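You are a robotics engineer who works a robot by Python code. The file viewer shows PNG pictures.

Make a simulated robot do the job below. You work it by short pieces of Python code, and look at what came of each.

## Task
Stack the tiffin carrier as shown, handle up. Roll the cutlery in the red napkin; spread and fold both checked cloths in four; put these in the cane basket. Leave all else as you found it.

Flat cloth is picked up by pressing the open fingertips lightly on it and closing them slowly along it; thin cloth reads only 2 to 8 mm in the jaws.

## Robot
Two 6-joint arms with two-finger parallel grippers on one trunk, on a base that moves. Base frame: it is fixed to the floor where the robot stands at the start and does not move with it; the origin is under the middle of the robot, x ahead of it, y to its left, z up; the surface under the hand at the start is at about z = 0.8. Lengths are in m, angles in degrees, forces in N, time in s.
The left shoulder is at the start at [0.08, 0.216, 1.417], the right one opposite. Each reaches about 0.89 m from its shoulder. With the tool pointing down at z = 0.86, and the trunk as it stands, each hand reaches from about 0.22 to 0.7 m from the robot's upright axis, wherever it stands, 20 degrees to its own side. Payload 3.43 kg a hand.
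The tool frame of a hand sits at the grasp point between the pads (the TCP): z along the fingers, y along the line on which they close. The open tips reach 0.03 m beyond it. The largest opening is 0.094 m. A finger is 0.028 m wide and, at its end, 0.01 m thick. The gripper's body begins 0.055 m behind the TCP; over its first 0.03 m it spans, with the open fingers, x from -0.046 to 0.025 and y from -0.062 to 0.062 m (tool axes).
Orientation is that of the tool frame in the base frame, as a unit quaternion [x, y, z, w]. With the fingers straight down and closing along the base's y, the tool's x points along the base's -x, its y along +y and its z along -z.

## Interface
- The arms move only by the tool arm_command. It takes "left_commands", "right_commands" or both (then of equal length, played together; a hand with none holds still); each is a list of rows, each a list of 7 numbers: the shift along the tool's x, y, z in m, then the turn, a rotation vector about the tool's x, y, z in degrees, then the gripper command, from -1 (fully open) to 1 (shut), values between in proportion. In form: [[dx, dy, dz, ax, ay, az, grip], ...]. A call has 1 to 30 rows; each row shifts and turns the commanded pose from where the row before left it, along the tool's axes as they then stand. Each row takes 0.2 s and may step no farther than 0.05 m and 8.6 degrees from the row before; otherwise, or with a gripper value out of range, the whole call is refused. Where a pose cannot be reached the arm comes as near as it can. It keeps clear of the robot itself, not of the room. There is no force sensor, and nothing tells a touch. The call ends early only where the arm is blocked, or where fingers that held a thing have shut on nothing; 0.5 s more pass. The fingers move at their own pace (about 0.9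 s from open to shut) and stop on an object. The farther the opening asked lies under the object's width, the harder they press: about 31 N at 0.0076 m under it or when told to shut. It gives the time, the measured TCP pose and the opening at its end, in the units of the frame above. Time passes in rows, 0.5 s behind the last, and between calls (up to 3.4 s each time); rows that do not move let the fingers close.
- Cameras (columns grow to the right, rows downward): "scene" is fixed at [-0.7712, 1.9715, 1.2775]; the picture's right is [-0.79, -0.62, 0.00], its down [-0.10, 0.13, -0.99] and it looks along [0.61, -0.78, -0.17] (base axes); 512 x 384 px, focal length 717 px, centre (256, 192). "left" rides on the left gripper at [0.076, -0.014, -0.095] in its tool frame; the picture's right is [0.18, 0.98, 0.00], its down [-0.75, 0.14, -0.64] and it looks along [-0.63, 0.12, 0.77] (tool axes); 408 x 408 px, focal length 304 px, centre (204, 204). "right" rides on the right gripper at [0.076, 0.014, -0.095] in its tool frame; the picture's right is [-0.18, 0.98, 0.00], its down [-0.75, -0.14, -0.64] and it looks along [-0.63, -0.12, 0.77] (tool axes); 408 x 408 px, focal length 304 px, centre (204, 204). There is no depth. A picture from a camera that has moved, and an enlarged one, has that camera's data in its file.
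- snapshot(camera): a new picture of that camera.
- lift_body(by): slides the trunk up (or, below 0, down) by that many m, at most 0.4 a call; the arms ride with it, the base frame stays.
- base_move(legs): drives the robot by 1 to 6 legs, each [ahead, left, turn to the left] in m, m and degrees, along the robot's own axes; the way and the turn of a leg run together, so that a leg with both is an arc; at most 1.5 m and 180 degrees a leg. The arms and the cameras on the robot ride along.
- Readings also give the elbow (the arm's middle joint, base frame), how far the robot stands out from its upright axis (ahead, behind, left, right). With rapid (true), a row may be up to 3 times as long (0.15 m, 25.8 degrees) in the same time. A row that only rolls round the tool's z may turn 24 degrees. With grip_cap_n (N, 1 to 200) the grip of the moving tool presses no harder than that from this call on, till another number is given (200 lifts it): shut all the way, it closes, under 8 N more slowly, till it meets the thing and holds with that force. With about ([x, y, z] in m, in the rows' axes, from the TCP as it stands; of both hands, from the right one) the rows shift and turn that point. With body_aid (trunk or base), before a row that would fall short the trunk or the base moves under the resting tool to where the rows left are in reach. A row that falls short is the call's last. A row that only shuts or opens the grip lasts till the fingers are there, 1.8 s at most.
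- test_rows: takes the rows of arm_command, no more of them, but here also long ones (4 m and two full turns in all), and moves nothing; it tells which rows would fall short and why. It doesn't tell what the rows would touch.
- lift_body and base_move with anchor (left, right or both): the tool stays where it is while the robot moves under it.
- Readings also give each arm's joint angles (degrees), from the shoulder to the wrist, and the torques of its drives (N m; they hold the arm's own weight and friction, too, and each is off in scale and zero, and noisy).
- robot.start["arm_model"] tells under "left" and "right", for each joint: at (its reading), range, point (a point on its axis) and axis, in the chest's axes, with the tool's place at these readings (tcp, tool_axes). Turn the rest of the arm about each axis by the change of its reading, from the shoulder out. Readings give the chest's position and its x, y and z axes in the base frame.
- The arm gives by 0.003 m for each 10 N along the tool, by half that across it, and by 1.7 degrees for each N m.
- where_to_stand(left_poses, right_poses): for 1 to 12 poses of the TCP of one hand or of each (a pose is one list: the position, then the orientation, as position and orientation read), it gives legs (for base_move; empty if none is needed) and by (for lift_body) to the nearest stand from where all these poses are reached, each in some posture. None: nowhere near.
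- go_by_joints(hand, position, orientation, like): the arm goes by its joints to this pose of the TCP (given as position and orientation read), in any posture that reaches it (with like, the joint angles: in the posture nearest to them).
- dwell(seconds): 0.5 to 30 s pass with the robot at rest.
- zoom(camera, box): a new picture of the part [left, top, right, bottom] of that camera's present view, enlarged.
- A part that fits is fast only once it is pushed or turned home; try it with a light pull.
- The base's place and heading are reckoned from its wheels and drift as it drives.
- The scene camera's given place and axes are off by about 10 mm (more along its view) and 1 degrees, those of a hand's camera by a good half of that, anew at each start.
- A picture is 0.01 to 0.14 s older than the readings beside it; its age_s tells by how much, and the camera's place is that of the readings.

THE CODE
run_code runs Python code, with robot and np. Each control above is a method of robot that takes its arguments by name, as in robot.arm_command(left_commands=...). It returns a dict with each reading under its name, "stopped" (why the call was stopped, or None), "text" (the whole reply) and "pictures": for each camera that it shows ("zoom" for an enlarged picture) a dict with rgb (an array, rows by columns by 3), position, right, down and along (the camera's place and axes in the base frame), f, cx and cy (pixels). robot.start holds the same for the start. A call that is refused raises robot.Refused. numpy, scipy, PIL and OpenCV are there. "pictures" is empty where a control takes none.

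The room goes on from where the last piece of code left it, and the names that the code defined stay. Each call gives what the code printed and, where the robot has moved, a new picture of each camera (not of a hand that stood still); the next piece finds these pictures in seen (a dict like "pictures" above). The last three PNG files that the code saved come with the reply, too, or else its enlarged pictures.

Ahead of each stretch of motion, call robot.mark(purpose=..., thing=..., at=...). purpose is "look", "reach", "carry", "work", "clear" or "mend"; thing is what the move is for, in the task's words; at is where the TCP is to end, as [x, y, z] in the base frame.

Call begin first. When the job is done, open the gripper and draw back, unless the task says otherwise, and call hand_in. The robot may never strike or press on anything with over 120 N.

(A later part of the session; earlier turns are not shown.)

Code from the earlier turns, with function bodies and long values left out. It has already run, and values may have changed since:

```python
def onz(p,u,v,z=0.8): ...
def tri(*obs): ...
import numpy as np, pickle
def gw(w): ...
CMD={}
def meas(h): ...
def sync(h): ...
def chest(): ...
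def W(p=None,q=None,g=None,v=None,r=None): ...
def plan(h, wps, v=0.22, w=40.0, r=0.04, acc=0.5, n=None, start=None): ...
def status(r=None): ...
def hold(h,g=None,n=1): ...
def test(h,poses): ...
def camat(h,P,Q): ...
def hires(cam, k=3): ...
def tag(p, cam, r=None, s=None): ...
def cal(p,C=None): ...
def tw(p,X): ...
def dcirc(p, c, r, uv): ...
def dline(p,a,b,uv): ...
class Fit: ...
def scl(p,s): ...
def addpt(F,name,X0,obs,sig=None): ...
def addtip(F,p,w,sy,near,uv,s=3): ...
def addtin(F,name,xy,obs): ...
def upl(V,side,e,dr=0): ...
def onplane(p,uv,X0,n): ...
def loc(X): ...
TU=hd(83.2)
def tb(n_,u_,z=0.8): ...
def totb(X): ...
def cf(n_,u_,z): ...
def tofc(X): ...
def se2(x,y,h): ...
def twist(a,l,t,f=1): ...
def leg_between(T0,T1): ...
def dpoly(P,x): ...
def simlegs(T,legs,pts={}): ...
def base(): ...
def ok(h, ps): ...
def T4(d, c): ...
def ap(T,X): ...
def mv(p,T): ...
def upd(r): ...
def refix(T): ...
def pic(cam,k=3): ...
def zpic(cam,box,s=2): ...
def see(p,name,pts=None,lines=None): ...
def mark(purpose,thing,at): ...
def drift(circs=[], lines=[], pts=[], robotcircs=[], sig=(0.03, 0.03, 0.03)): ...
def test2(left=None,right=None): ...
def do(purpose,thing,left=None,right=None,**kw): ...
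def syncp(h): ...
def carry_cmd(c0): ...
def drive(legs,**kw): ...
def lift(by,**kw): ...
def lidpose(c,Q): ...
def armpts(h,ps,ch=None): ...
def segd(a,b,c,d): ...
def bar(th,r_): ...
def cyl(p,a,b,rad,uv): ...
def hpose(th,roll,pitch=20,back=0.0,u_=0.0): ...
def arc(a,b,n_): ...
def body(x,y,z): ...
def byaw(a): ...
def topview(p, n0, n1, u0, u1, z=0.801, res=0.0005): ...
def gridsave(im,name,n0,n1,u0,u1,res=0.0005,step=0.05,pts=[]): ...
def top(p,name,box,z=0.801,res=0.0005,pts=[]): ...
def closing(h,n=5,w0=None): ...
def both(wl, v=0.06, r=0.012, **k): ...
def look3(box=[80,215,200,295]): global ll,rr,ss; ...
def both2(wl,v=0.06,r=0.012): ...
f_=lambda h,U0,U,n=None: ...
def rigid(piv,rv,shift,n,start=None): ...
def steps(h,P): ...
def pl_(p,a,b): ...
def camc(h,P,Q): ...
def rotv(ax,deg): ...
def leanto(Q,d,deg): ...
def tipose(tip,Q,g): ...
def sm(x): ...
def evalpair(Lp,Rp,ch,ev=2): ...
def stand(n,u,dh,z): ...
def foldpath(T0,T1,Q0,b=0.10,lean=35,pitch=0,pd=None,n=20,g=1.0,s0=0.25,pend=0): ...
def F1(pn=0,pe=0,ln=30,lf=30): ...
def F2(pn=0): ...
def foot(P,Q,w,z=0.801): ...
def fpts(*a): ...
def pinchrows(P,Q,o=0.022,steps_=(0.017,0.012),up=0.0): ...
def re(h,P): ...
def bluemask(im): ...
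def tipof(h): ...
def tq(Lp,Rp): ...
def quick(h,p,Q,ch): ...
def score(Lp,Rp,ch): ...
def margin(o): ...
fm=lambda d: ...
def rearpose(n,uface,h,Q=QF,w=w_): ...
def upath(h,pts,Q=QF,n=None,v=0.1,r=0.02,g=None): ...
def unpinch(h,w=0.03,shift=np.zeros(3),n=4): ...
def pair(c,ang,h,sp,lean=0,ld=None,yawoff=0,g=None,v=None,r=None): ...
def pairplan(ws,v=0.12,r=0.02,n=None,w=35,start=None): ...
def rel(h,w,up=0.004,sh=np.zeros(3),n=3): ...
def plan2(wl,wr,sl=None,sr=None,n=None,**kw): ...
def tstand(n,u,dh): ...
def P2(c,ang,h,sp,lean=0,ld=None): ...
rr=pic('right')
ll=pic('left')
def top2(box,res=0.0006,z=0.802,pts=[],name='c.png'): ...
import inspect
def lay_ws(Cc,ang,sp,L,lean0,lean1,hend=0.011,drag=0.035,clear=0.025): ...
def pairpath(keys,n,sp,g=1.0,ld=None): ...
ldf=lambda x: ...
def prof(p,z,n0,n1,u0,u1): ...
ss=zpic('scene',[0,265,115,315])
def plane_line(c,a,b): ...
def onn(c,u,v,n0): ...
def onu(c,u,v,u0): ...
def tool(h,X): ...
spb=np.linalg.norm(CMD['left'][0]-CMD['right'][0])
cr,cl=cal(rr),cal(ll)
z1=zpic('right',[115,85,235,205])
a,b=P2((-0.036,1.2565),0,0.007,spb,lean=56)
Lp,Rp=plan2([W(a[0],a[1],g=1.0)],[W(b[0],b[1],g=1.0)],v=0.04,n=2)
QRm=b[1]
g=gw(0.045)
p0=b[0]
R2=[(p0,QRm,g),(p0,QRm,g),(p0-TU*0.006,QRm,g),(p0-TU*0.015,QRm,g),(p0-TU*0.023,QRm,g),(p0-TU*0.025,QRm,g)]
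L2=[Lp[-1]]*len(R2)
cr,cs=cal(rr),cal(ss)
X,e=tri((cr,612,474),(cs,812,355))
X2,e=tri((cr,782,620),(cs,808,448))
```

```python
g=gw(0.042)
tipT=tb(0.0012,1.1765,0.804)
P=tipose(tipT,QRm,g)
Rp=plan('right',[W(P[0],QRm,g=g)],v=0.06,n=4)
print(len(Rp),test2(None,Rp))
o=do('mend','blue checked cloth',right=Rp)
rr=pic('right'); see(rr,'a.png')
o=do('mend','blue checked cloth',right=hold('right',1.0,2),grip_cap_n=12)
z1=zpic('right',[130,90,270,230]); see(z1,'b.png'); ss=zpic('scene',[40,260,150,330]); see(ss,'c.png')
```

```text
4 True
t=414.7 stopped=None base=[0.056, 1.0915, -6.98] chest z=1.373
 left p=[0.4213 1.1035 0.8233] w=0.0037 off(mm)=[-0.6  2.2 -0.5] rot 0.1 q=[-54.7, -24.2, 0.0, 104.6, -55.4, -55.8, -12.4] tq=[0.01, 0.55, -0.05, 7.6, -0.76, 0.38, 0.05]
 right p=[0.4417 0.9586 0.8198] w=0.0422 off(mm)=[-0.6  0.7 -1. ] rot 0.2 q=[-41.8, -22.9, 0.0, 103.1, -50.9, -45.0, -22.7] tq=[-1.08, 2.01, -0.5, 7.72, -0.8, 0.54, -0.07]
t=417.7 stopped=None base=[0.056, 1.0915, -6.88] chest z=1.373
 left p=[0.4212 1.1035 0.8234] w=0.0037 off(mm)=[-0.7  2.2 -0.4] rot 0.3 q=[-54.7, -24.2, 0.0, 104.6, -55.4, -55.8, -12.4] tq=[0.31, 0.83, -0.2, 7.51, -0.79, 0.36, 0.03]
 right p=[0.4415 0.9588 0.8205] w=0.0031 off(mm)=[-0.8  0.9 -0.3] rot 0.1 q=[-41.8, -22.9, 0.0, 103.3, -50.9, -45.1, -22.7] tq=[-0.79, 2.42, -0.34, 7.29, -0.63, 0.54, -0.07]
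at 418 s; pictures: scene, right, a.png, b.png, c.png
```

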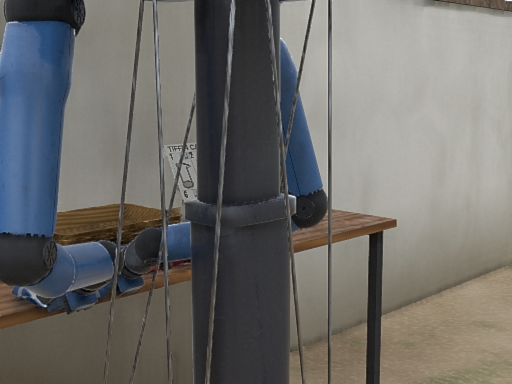

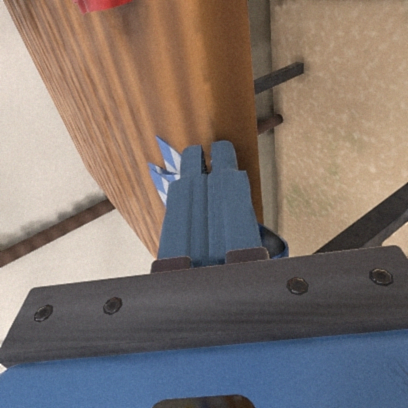

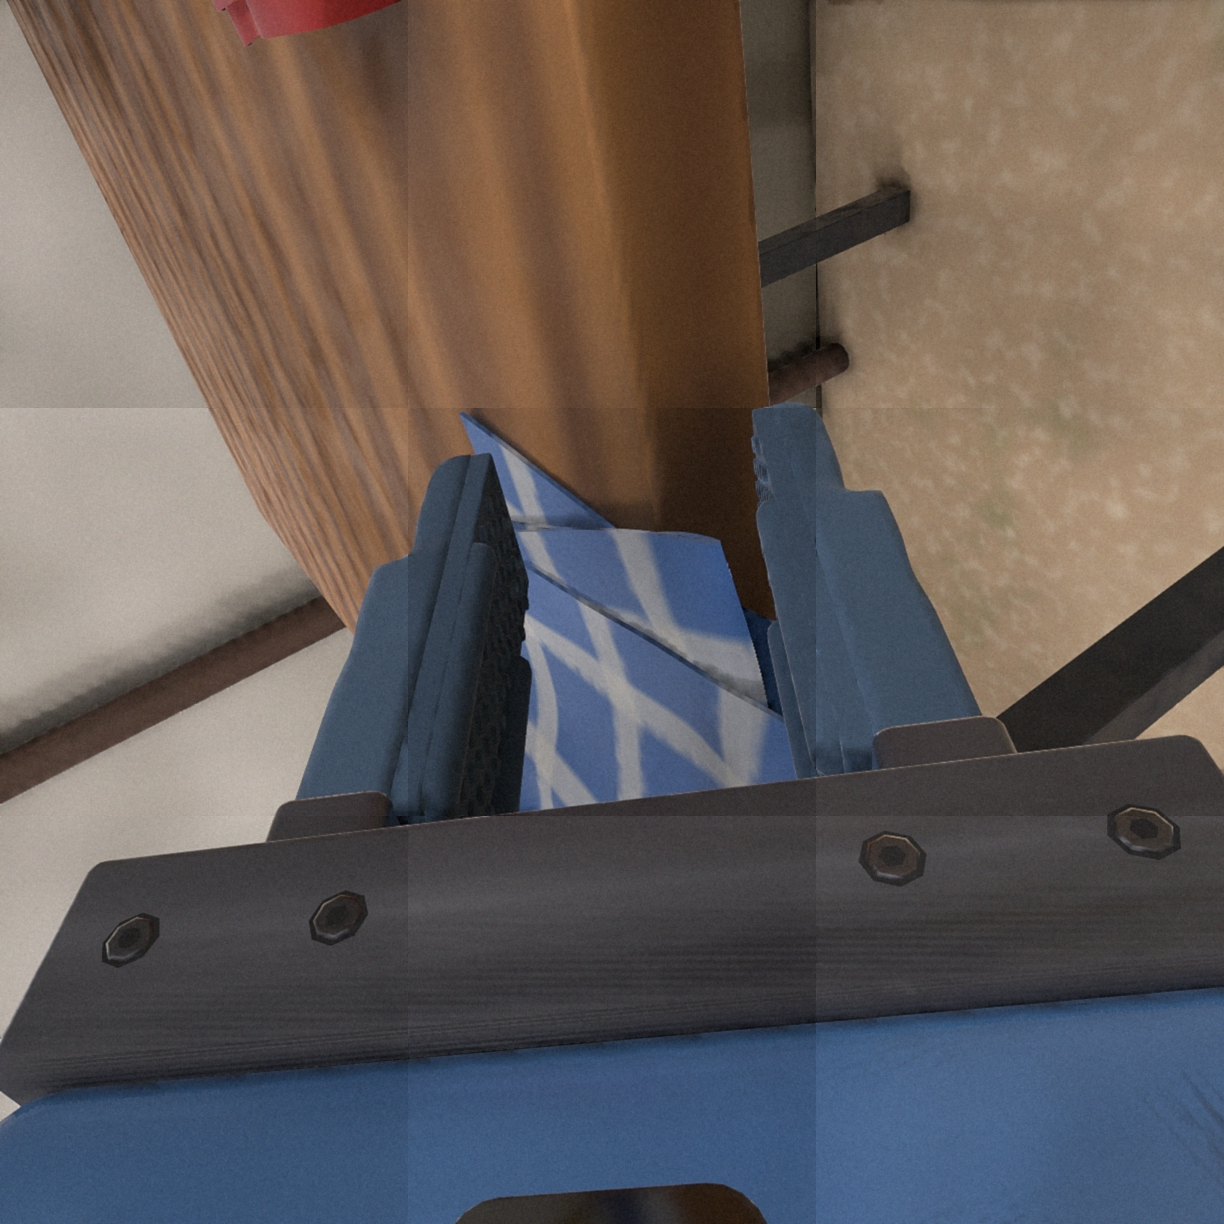

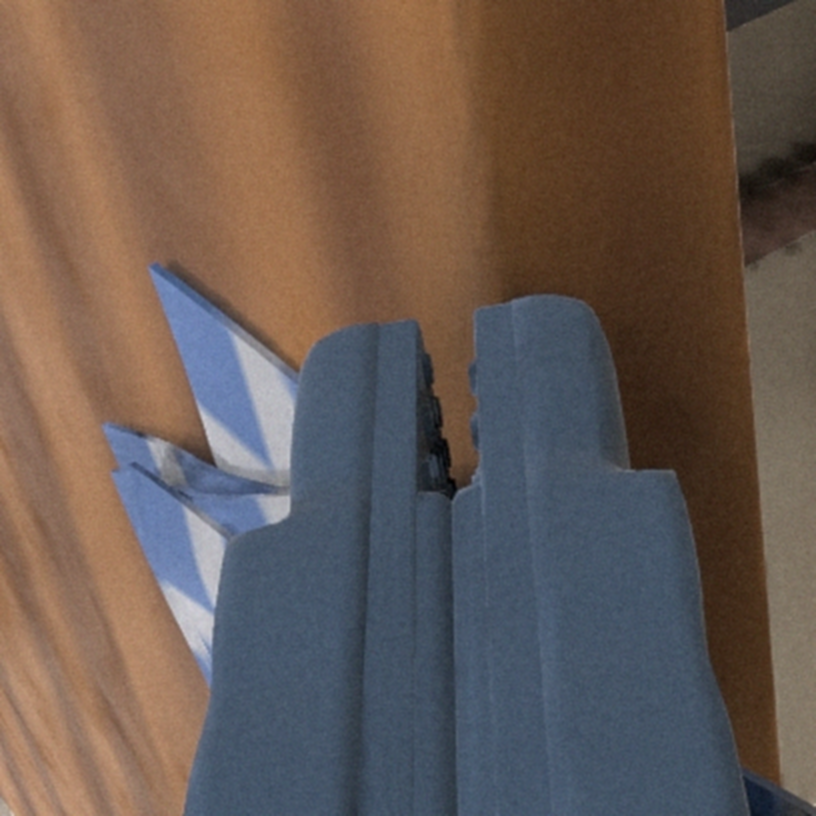

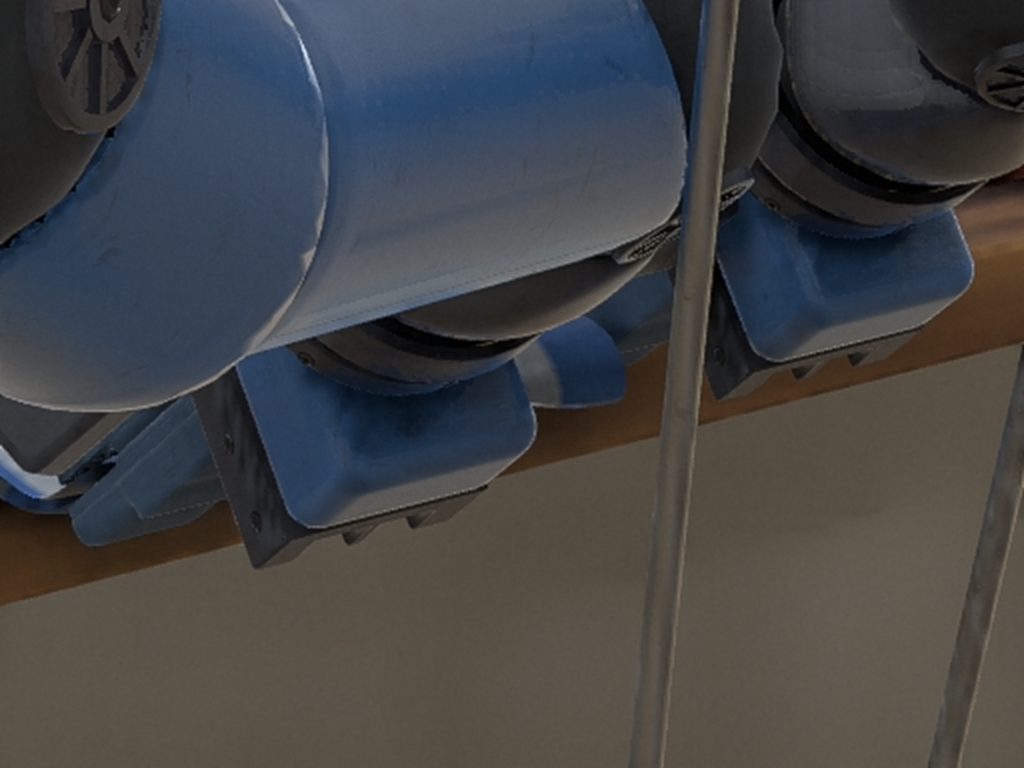

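```python
spc=0.1435; uc=1.3165-spc/2
a,b=P2((-0.036,uc),0,0.008,spc,lean=56)
mid=tipose(tb(-0.018,1.1738,0.8075),QRm,1)[0]
Lp0,Rp0=plan2([W(a[0],a[1],g=1.0)],[W(mid,b[1],g=1.0),W(b[0],b[1],g=1.0)],v=0.06,n=4)
keysJ=[(0,-0.036,uc,0,0.008,56),(0.15,-0.033,uc,0,0.03,53),(0.45,0.005,uc,0,0.085,45),(0.75,0.06,uc,0,0.145,37),(1,0.11,uc,0,0.19,31)]
Lp,Rp=pairpath(keysJ,14,spc)
Lp=Lp0+Lp;Rp=Rp0+Rp
print(len(Lp),evalpair(Lp,Rp,chest(),ev=1),tq(Lp,Rp),steps('left',Lp),steps('right',Rp))
o=do('mend','blue checked cloth',left=Lp[:9],right=Rp[:9],grip_cap_n=25)
look3([0,220,130,340])
```

```text
18 ({'left': (0.0, 1), 'right': (0.0, 0)}, 'arm gap 0.142 hand gap 0.142', 'q6min', [-100, -100], 'q4max', [124, 126], 'q4min', [105, 104]) (True, '') (np.float64(0.020954644921195746), np.float64(1.9916518194579402)) (np.float64(0.0209546449211957), np.float64(1.9916518194579402))
t=420.0 stopped=None base=[0.056, 1.0915, -6.98] chest z=1.373
 left p=[0.4504 1.1003 0.8876] w=0.0037 off(mm)=[-0.4  2.4  0.2] rot 0.3 q=[-44.4, -21.4, 0.0, 118.8, -35.1, -64.1, -39.6] tq=[0.44, 1.68, -0.18, 8.05, -0.56, 0.62, 0.01]
 right p=[0.4328 0.9565 0.8871] w=0.0027 off(mm)=[-1.   1.1 -0.3] rot 0.3 q=[-39.4, -24.1, 0.0, 120.5, -32.5, -60.3, -44.0] tq=[0.25, 2.17, -1.16, 8.24, -0.75, 0.76, -0.01]
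at 420 s; pictures: scene, right, left, a.png, b.png, c.png
```

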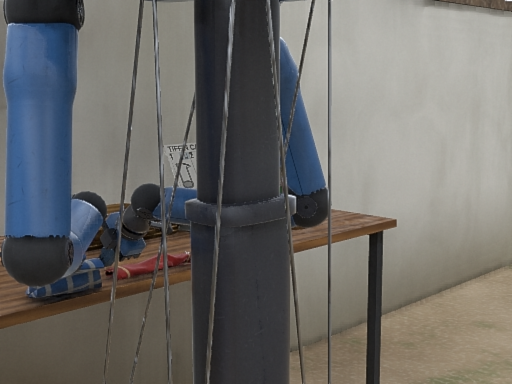

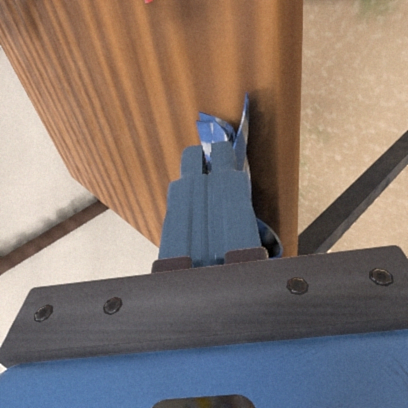

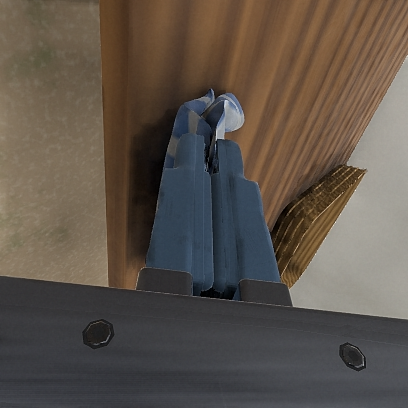

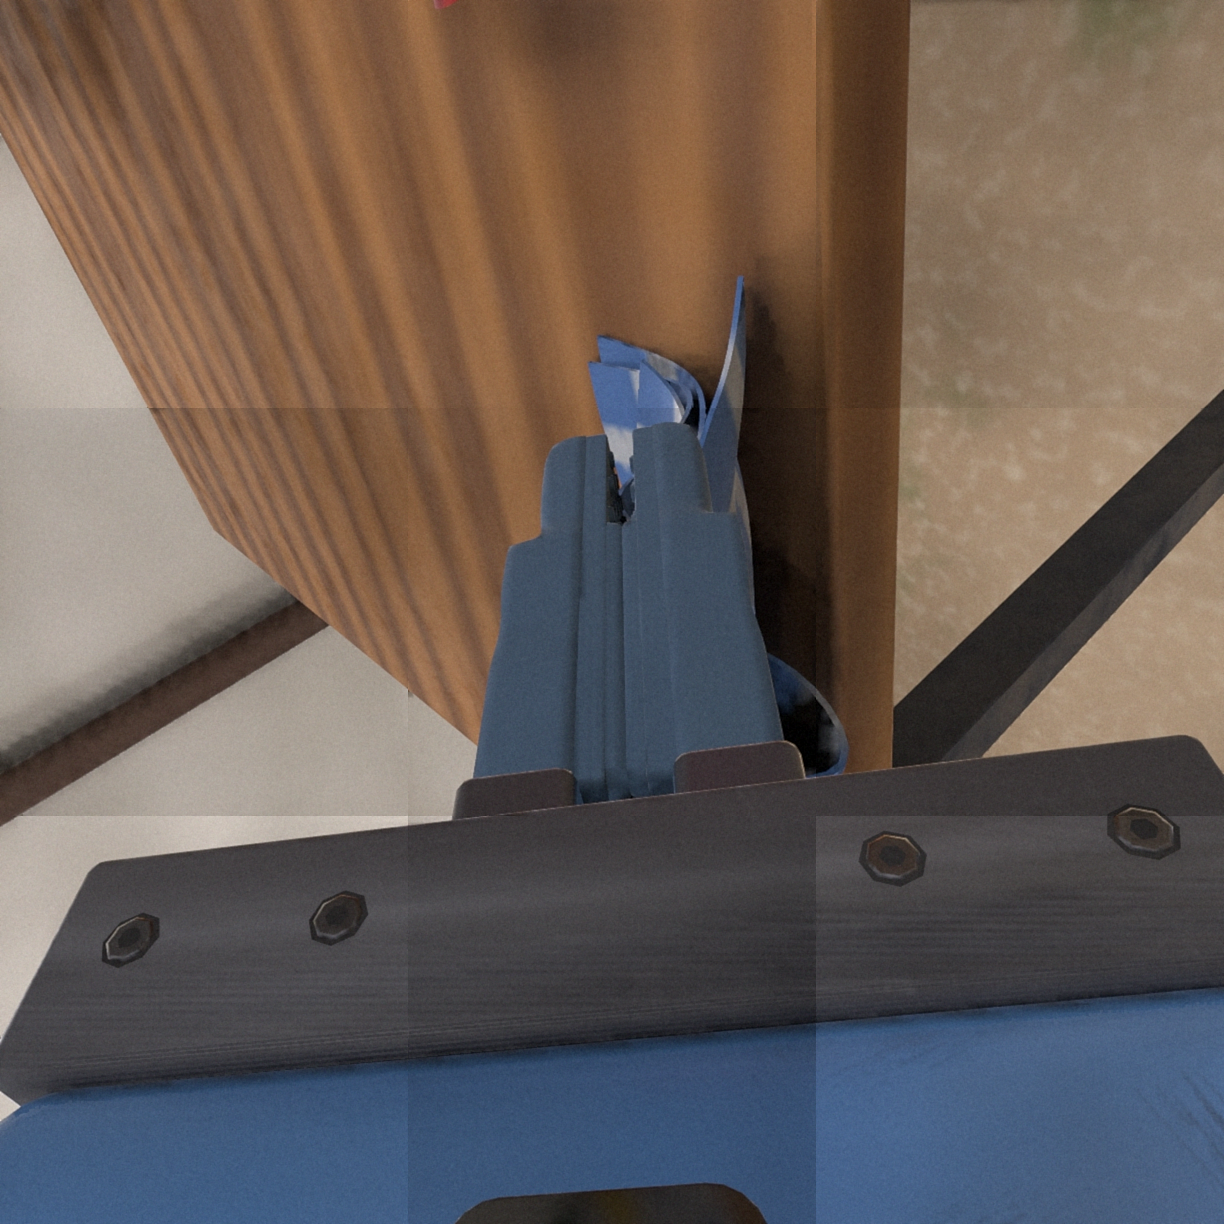

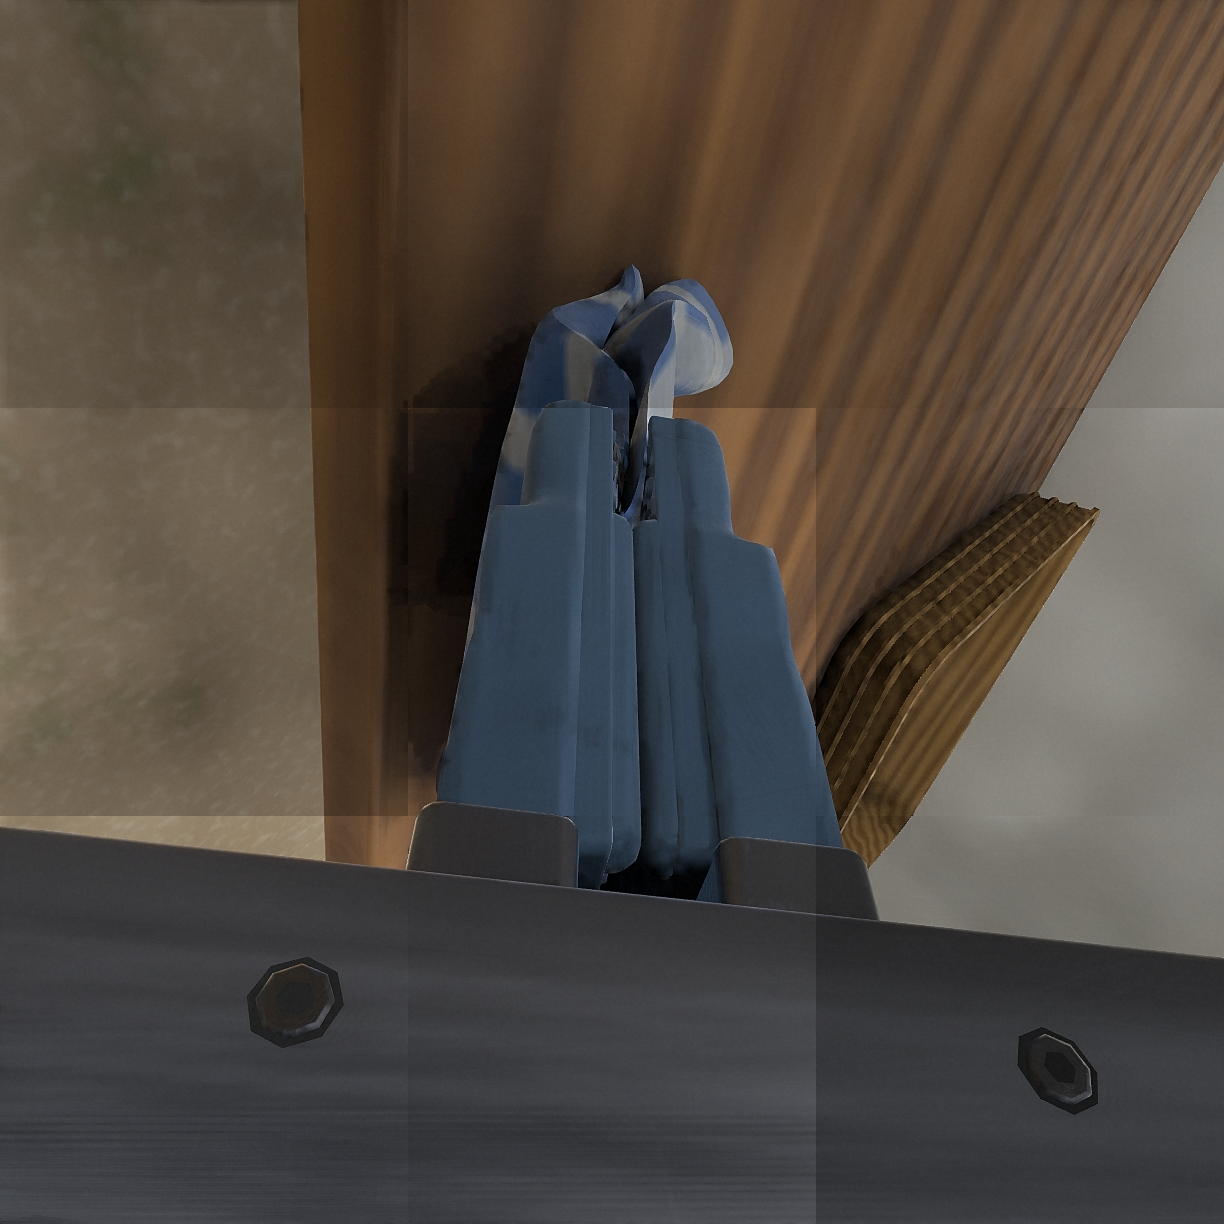

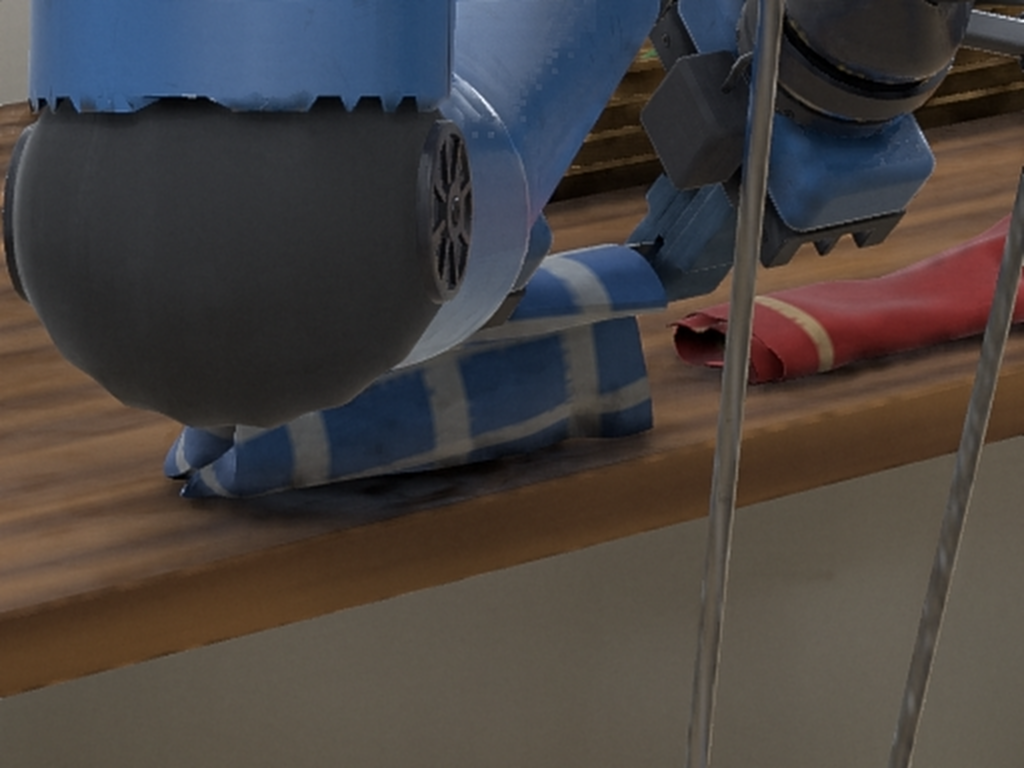

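```python
c0=(totb(tipof('left'))+totb(tipof('right')))/2; print(c0)
keysK=[(0,c0[0],uc,0,c0[2]-0.8,47.2),(0.3,0.035,uc,0,0.125,38),(0.62,0.105,1.238,0,0.19,32),(1,0.195,1.215,0,0.225,25)]
Lp,Rp=pairpath(keysK,12,spc)
print(evalpair(Lp,Rp,chest(),ev=1),tq(Lp,Rp),steps('left',Lp))
if tq(Lp,Rp)[0]:
    o=do('mend','blue checked cloth',left=Lp,right=Rp,grip_cap_n=25)
    look3([0,165,100,265])
```

```text
[-0.0097  1.2447  0.8672]
({'left': (0.0, 5), 'right': (0.0, 5)}, 'arm gap 0.143 hand gap 0.143', 'q6min', [-105, -106], 'q4max', [124, 127], 'q4min', [100, 106]) (True, '') (np.float64(0.027264245858535194), np.float64(3.28769338242186))
t=423.1 stopped=None base=[0.056, 1.0914, -6.98] chest z=1.373
 left p=[0.6589 1.0449 1.0527] w=0.0037 off(mm)=[-1.   1.9  0.5] rot 0.2 q=[-23.0, 28.1, 0.0, 100.1, -10.1, -104.9, -71.3] tq=[0.33, 15.18, -0.39, 7.19, -0.17, 0.62, 0.04]
 right p=[0.6416 0.9011 1.0525] w=0.0027 off(mm)=[-1.3  0.6  0.3] rot 0.2 q=[-13.1, 24.7, 0.0, 106.0, -5.7, -106.2, -80.0] tq=[-0.17, 16.09, -1.0, 6.67, -0.24, 0.66, 0.0]
at 424 s; pictures: scene, right, left, a.png, b.png, c.png
```

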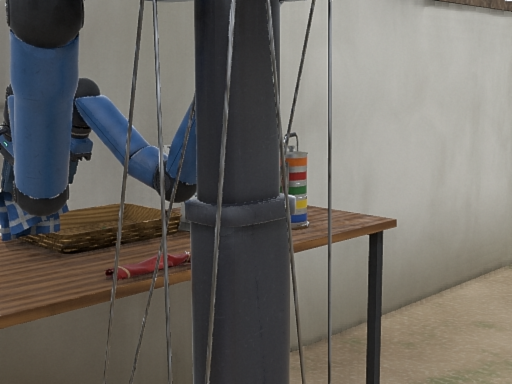

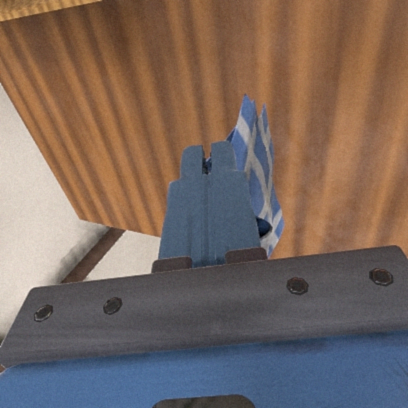

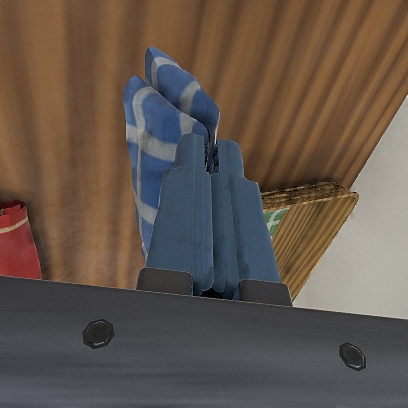

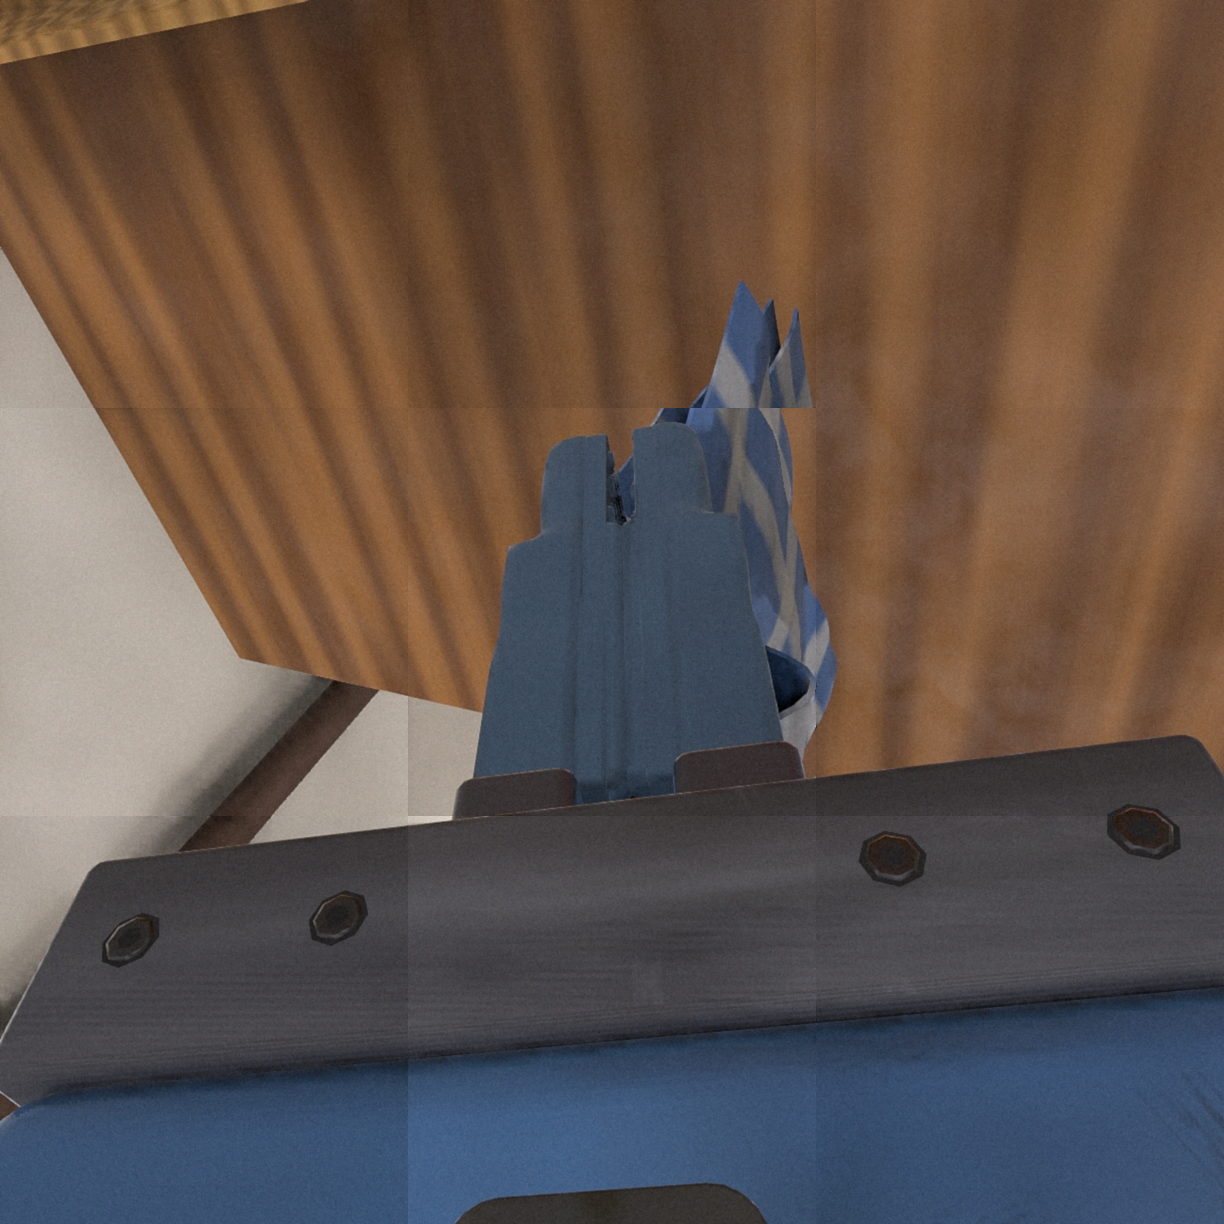

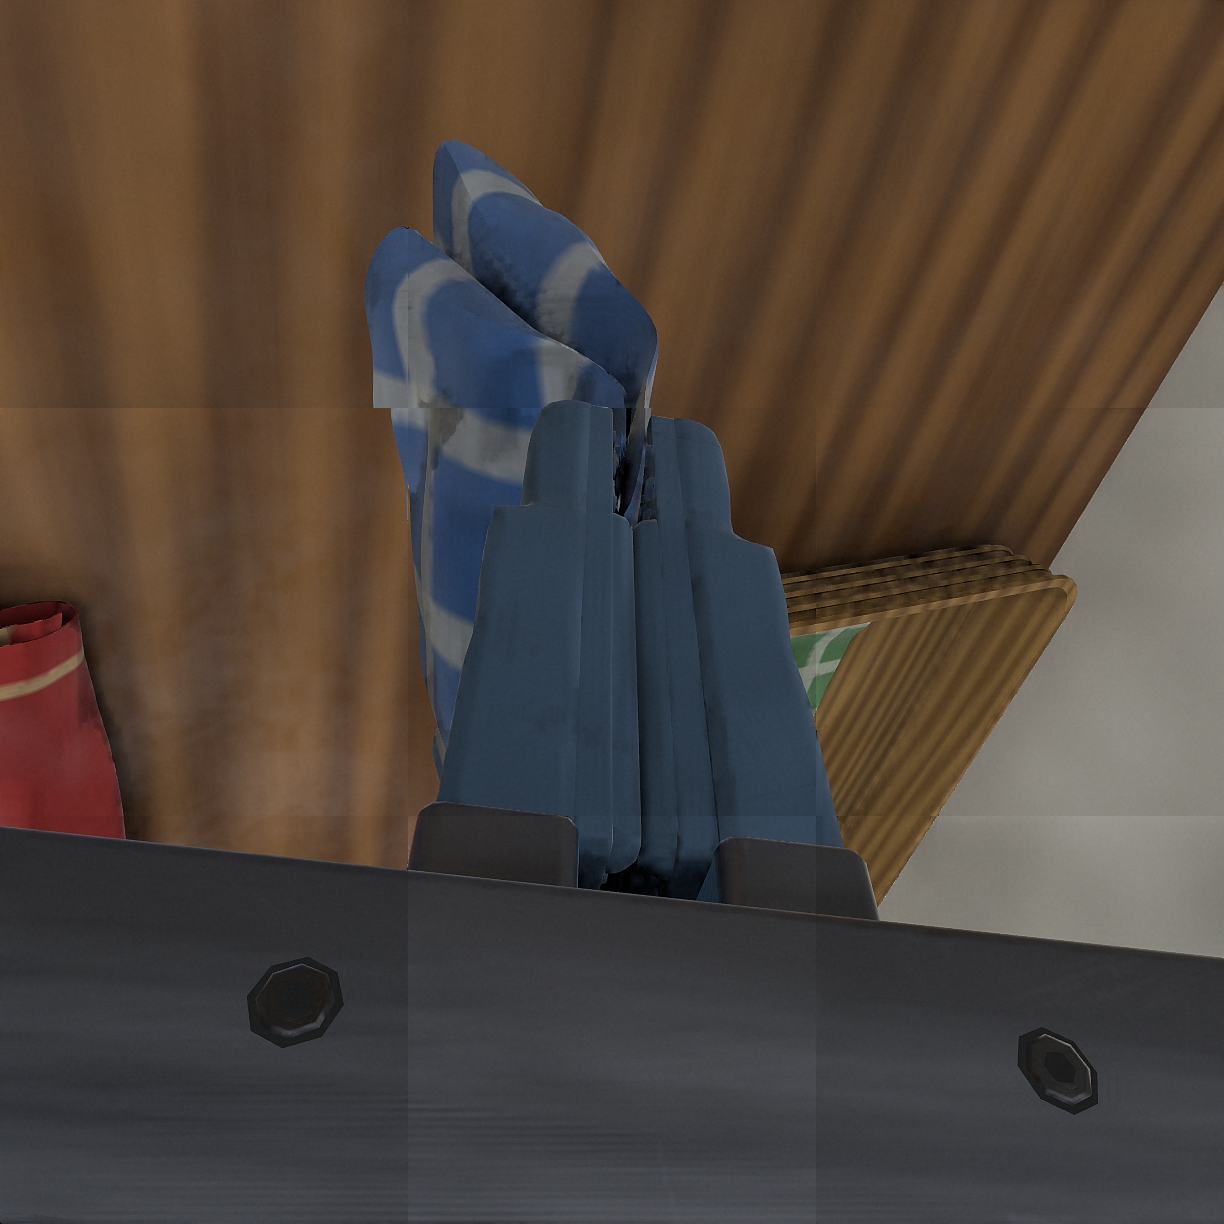

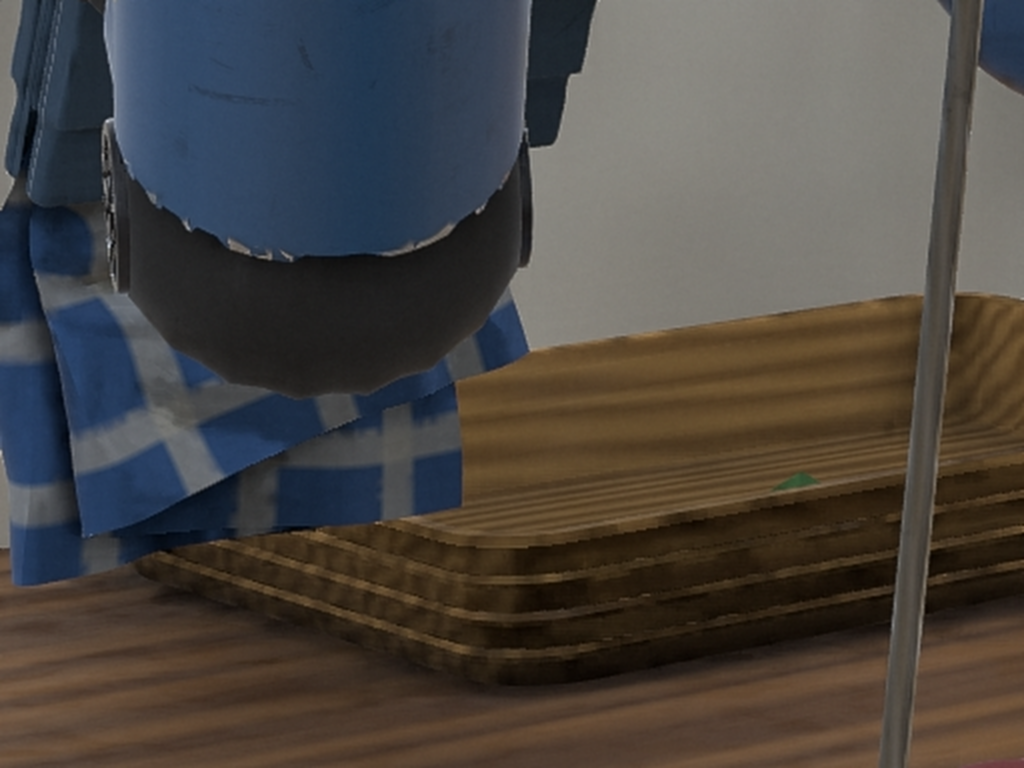

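```python
T=tstand(-0.2,0.90,0); lg=leg_between(base(),T); simlegs(base(),[lg])
mid=(CMD['left'][0]+CMD['right'][0])/2
endp=(T@np.linalg.inv(base())@np.r_[mid[:2],1])[:2]; print(totb(np.r_[endp,mid[2]]))
robot.mark(purpose='carry',thing='blue checked cloth',at=[float(endp[0]),float(endp[1]),float(mid[2])])
o=drive([lg]); sync('left');sync('right')
print(o['stopped'],totb(np.r_[base()[:2,2],0]),totb(tipof('left')),totb(tipof('right')),CMD['left'][2],CMD['right'][2],o['left_gripper_width'],o['right_gripper_width'])
look3([50,140,170,240])
```

```text
[ 0.224 -0.363  0.18 ] {'leg1': 0.534, 'leg2': 0.862, 'pipe': 1.092, 'legL': 0.16} wall 0.685 end [0.234 0.704] -6.8
[0.4055 0.8535 1.0522]
t=427.4 stopped=None base=[0.232, 0.6928, -7.18] chest z=1.373
 left p=[0.8358 0.6484 1.052 ] w=0.0037 off(mm)=[ 0.1  6.2 -0.2] rot 0.3 q=[-23.0, 28.1, 0.0, 100.3, -10.1, -105.0, -71.3] tq=[0.29, 15.89, -0.26, 6.58, -0.18, 0.47, 0.04]
 right p=[0.8179 0.5046 1.0518] w=0.0027 off(mm)=[-0.3  4.8 -0.4] rot 0.0 q=[-13.1, 24.7, 0.0, 106.1, -5.7, -106.2, -79.9] tq=[-0.44, 16.26, -0.87, 6.67, -0.05, 0.51, -0.16]
[0.63, 0.39, 0.35, 0.34] None
None [-0.2011  0.8884  0.    ] [0.4164 0.9159 1.0248] [0.4157 0.7709 1.0246] 1.0 1.0 0.0037 0.0027
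at 427 s; pictures: scene, right, left, a.png, b.png, c.png
```

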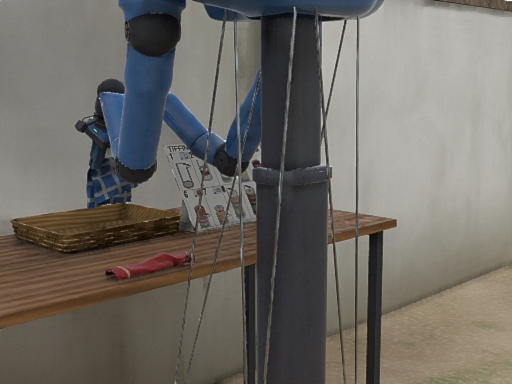

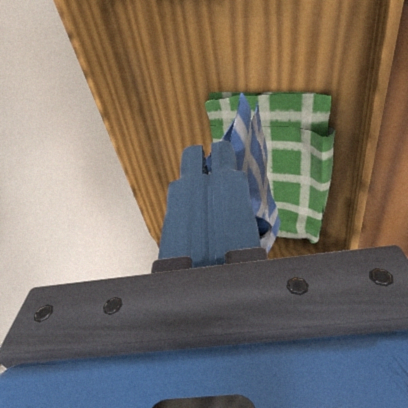

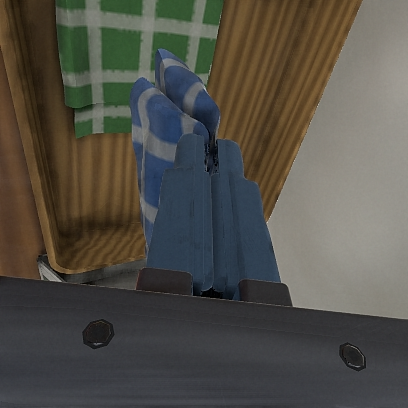

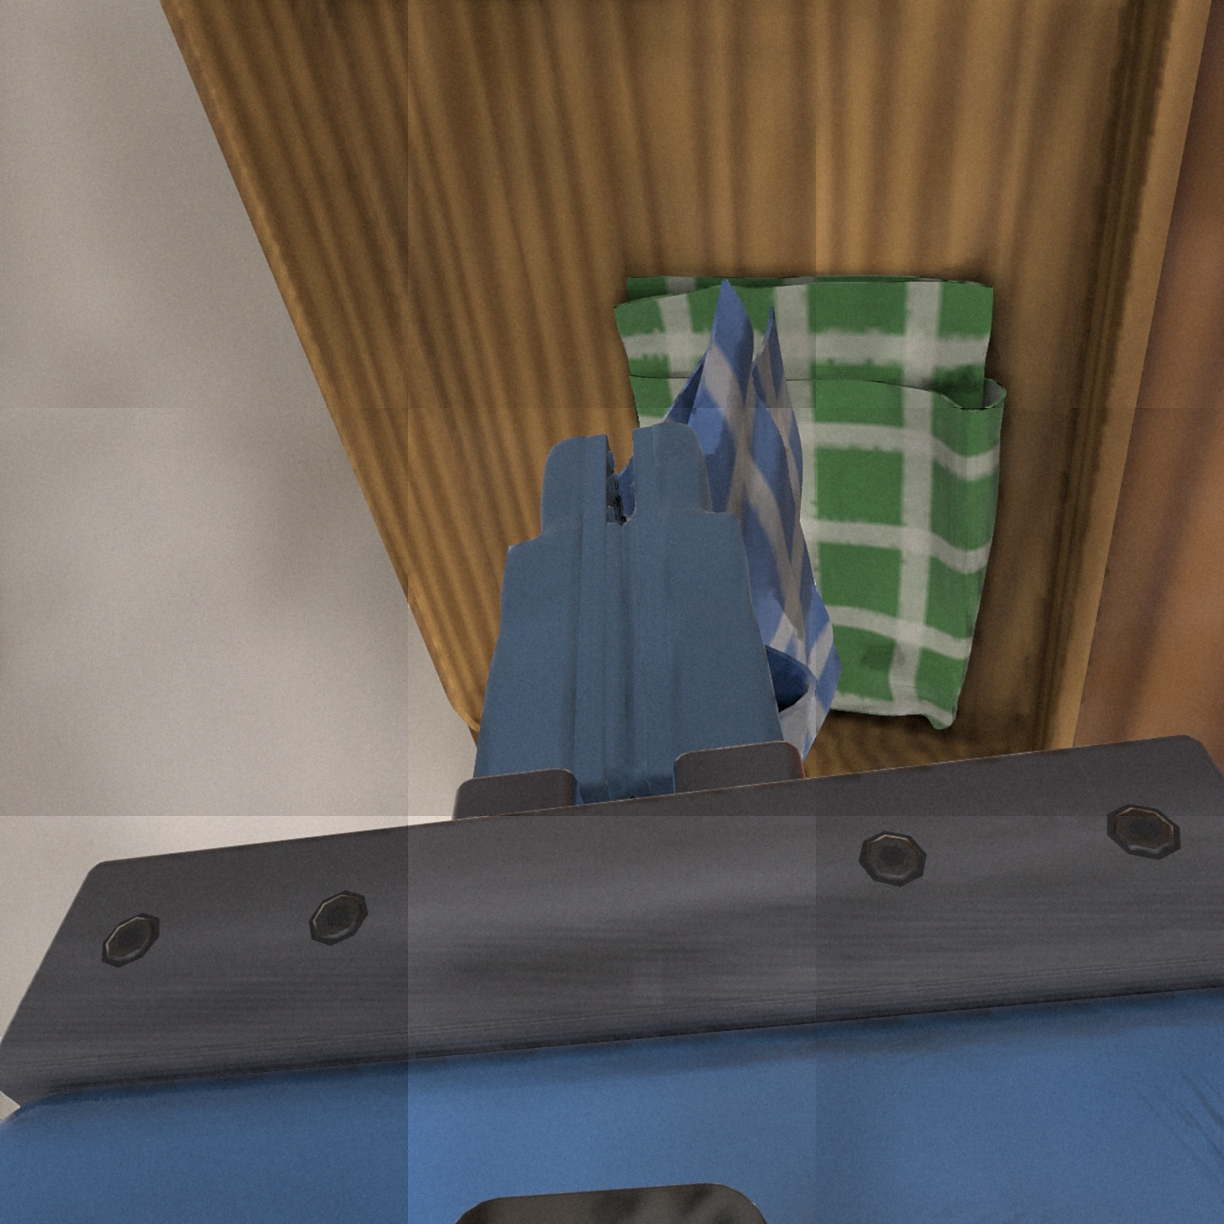

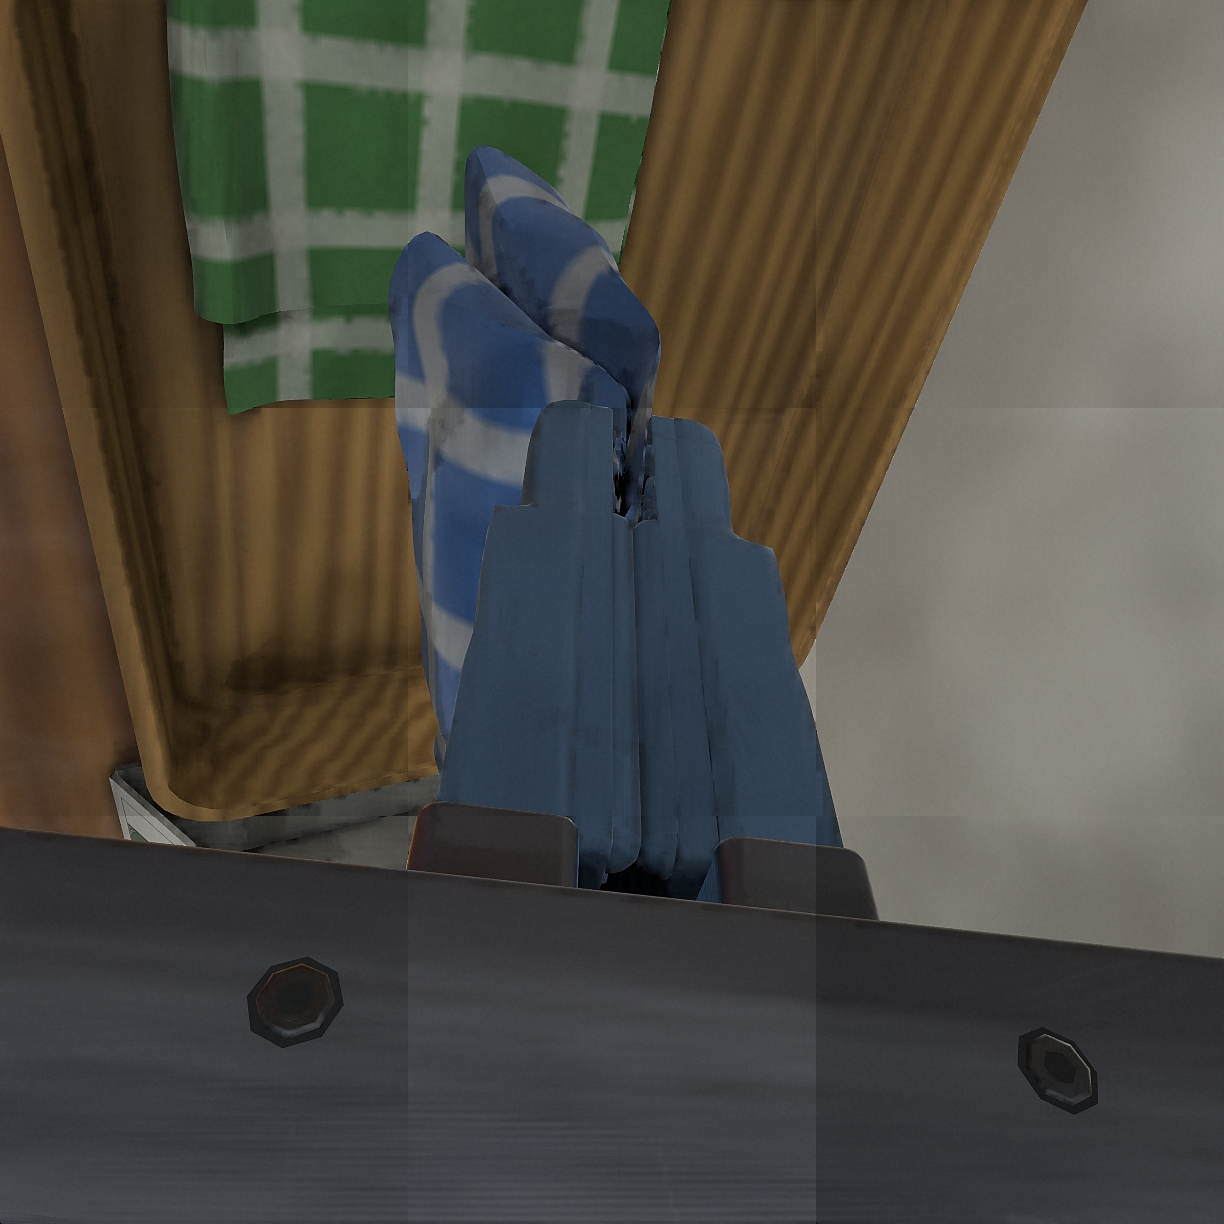

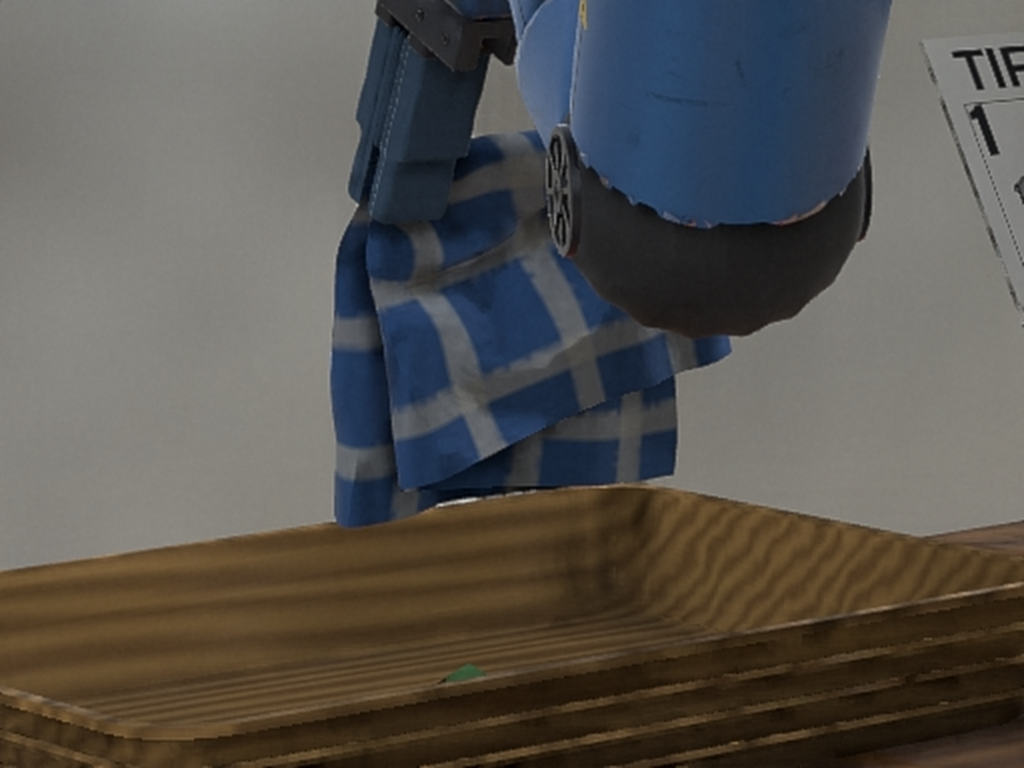

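```python
sync('left');sync('right')
print(totb(np.r_[base()[:2,2],0]),totb(tipof('left')),totb(tipof('right')),CMD['left'][2],CMD['right'][2])
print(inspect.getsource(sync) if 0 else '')
z1=zpic('right',[180,80,300,260]); see(z1,'a.png')
```

```text
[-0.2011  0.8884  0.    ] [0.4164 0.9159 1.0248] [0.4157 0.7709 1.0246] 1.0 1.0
at 427 s; pictures: a.png
```

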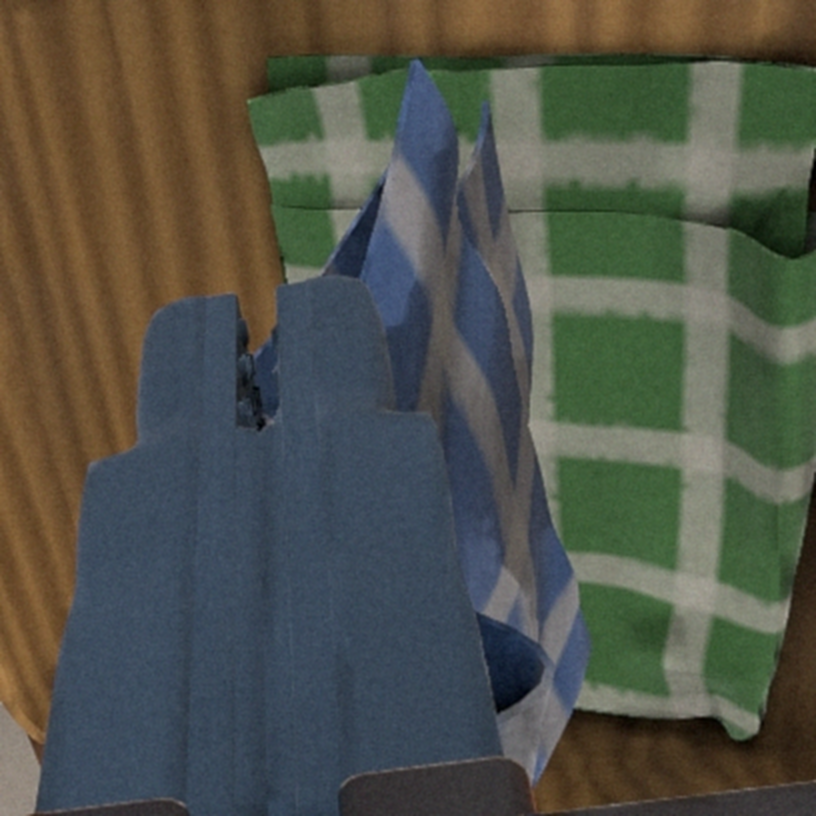

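```python
p,Q,g_=CMD['right']
Rp=[(p,Q,1.0),(p-TU*0.0015,Q,1.0),(p-TU*0.003,Q,1.0)]
o=do('mend','blue checked cloth',right=Rp,grip_cap_n=2)
z1=zpic('right',[180,60,320,260]); see(z1,'a.png'); ss=zpic('scene',[60,140,160,220]); see(ss,'c.png')
```

```text
t=428.8 stopped=None base=[0.232, 0.6928, -7.08] chest z=1.373
 left p=[0.8353 0.6496 1.0525] w=0.0037 off(mm)=[-0.5  1.2  0.5] rot 0.3 q=[-23.0, 28.1, 0.0, 100.3, -10.1, -105.0, -71.3] tq=[0.3, 15.65, 0.03, 6.88, -0.2, 0.54, 0.06]
 right p=[0.817  0.5034 1.0526] w=0.0037 off(mm)=[-0.5  1.8  0.8] rot 0.0 q=[-12.8, 24.6, 0.0, 106.3, -5.5, -106.4, -80.1] tq=[-0.53, 17.23, -0.98, 7.29, -0.25, 0.62, 0.03]
at 429 s; pictures: scene, a.png, c.png
```

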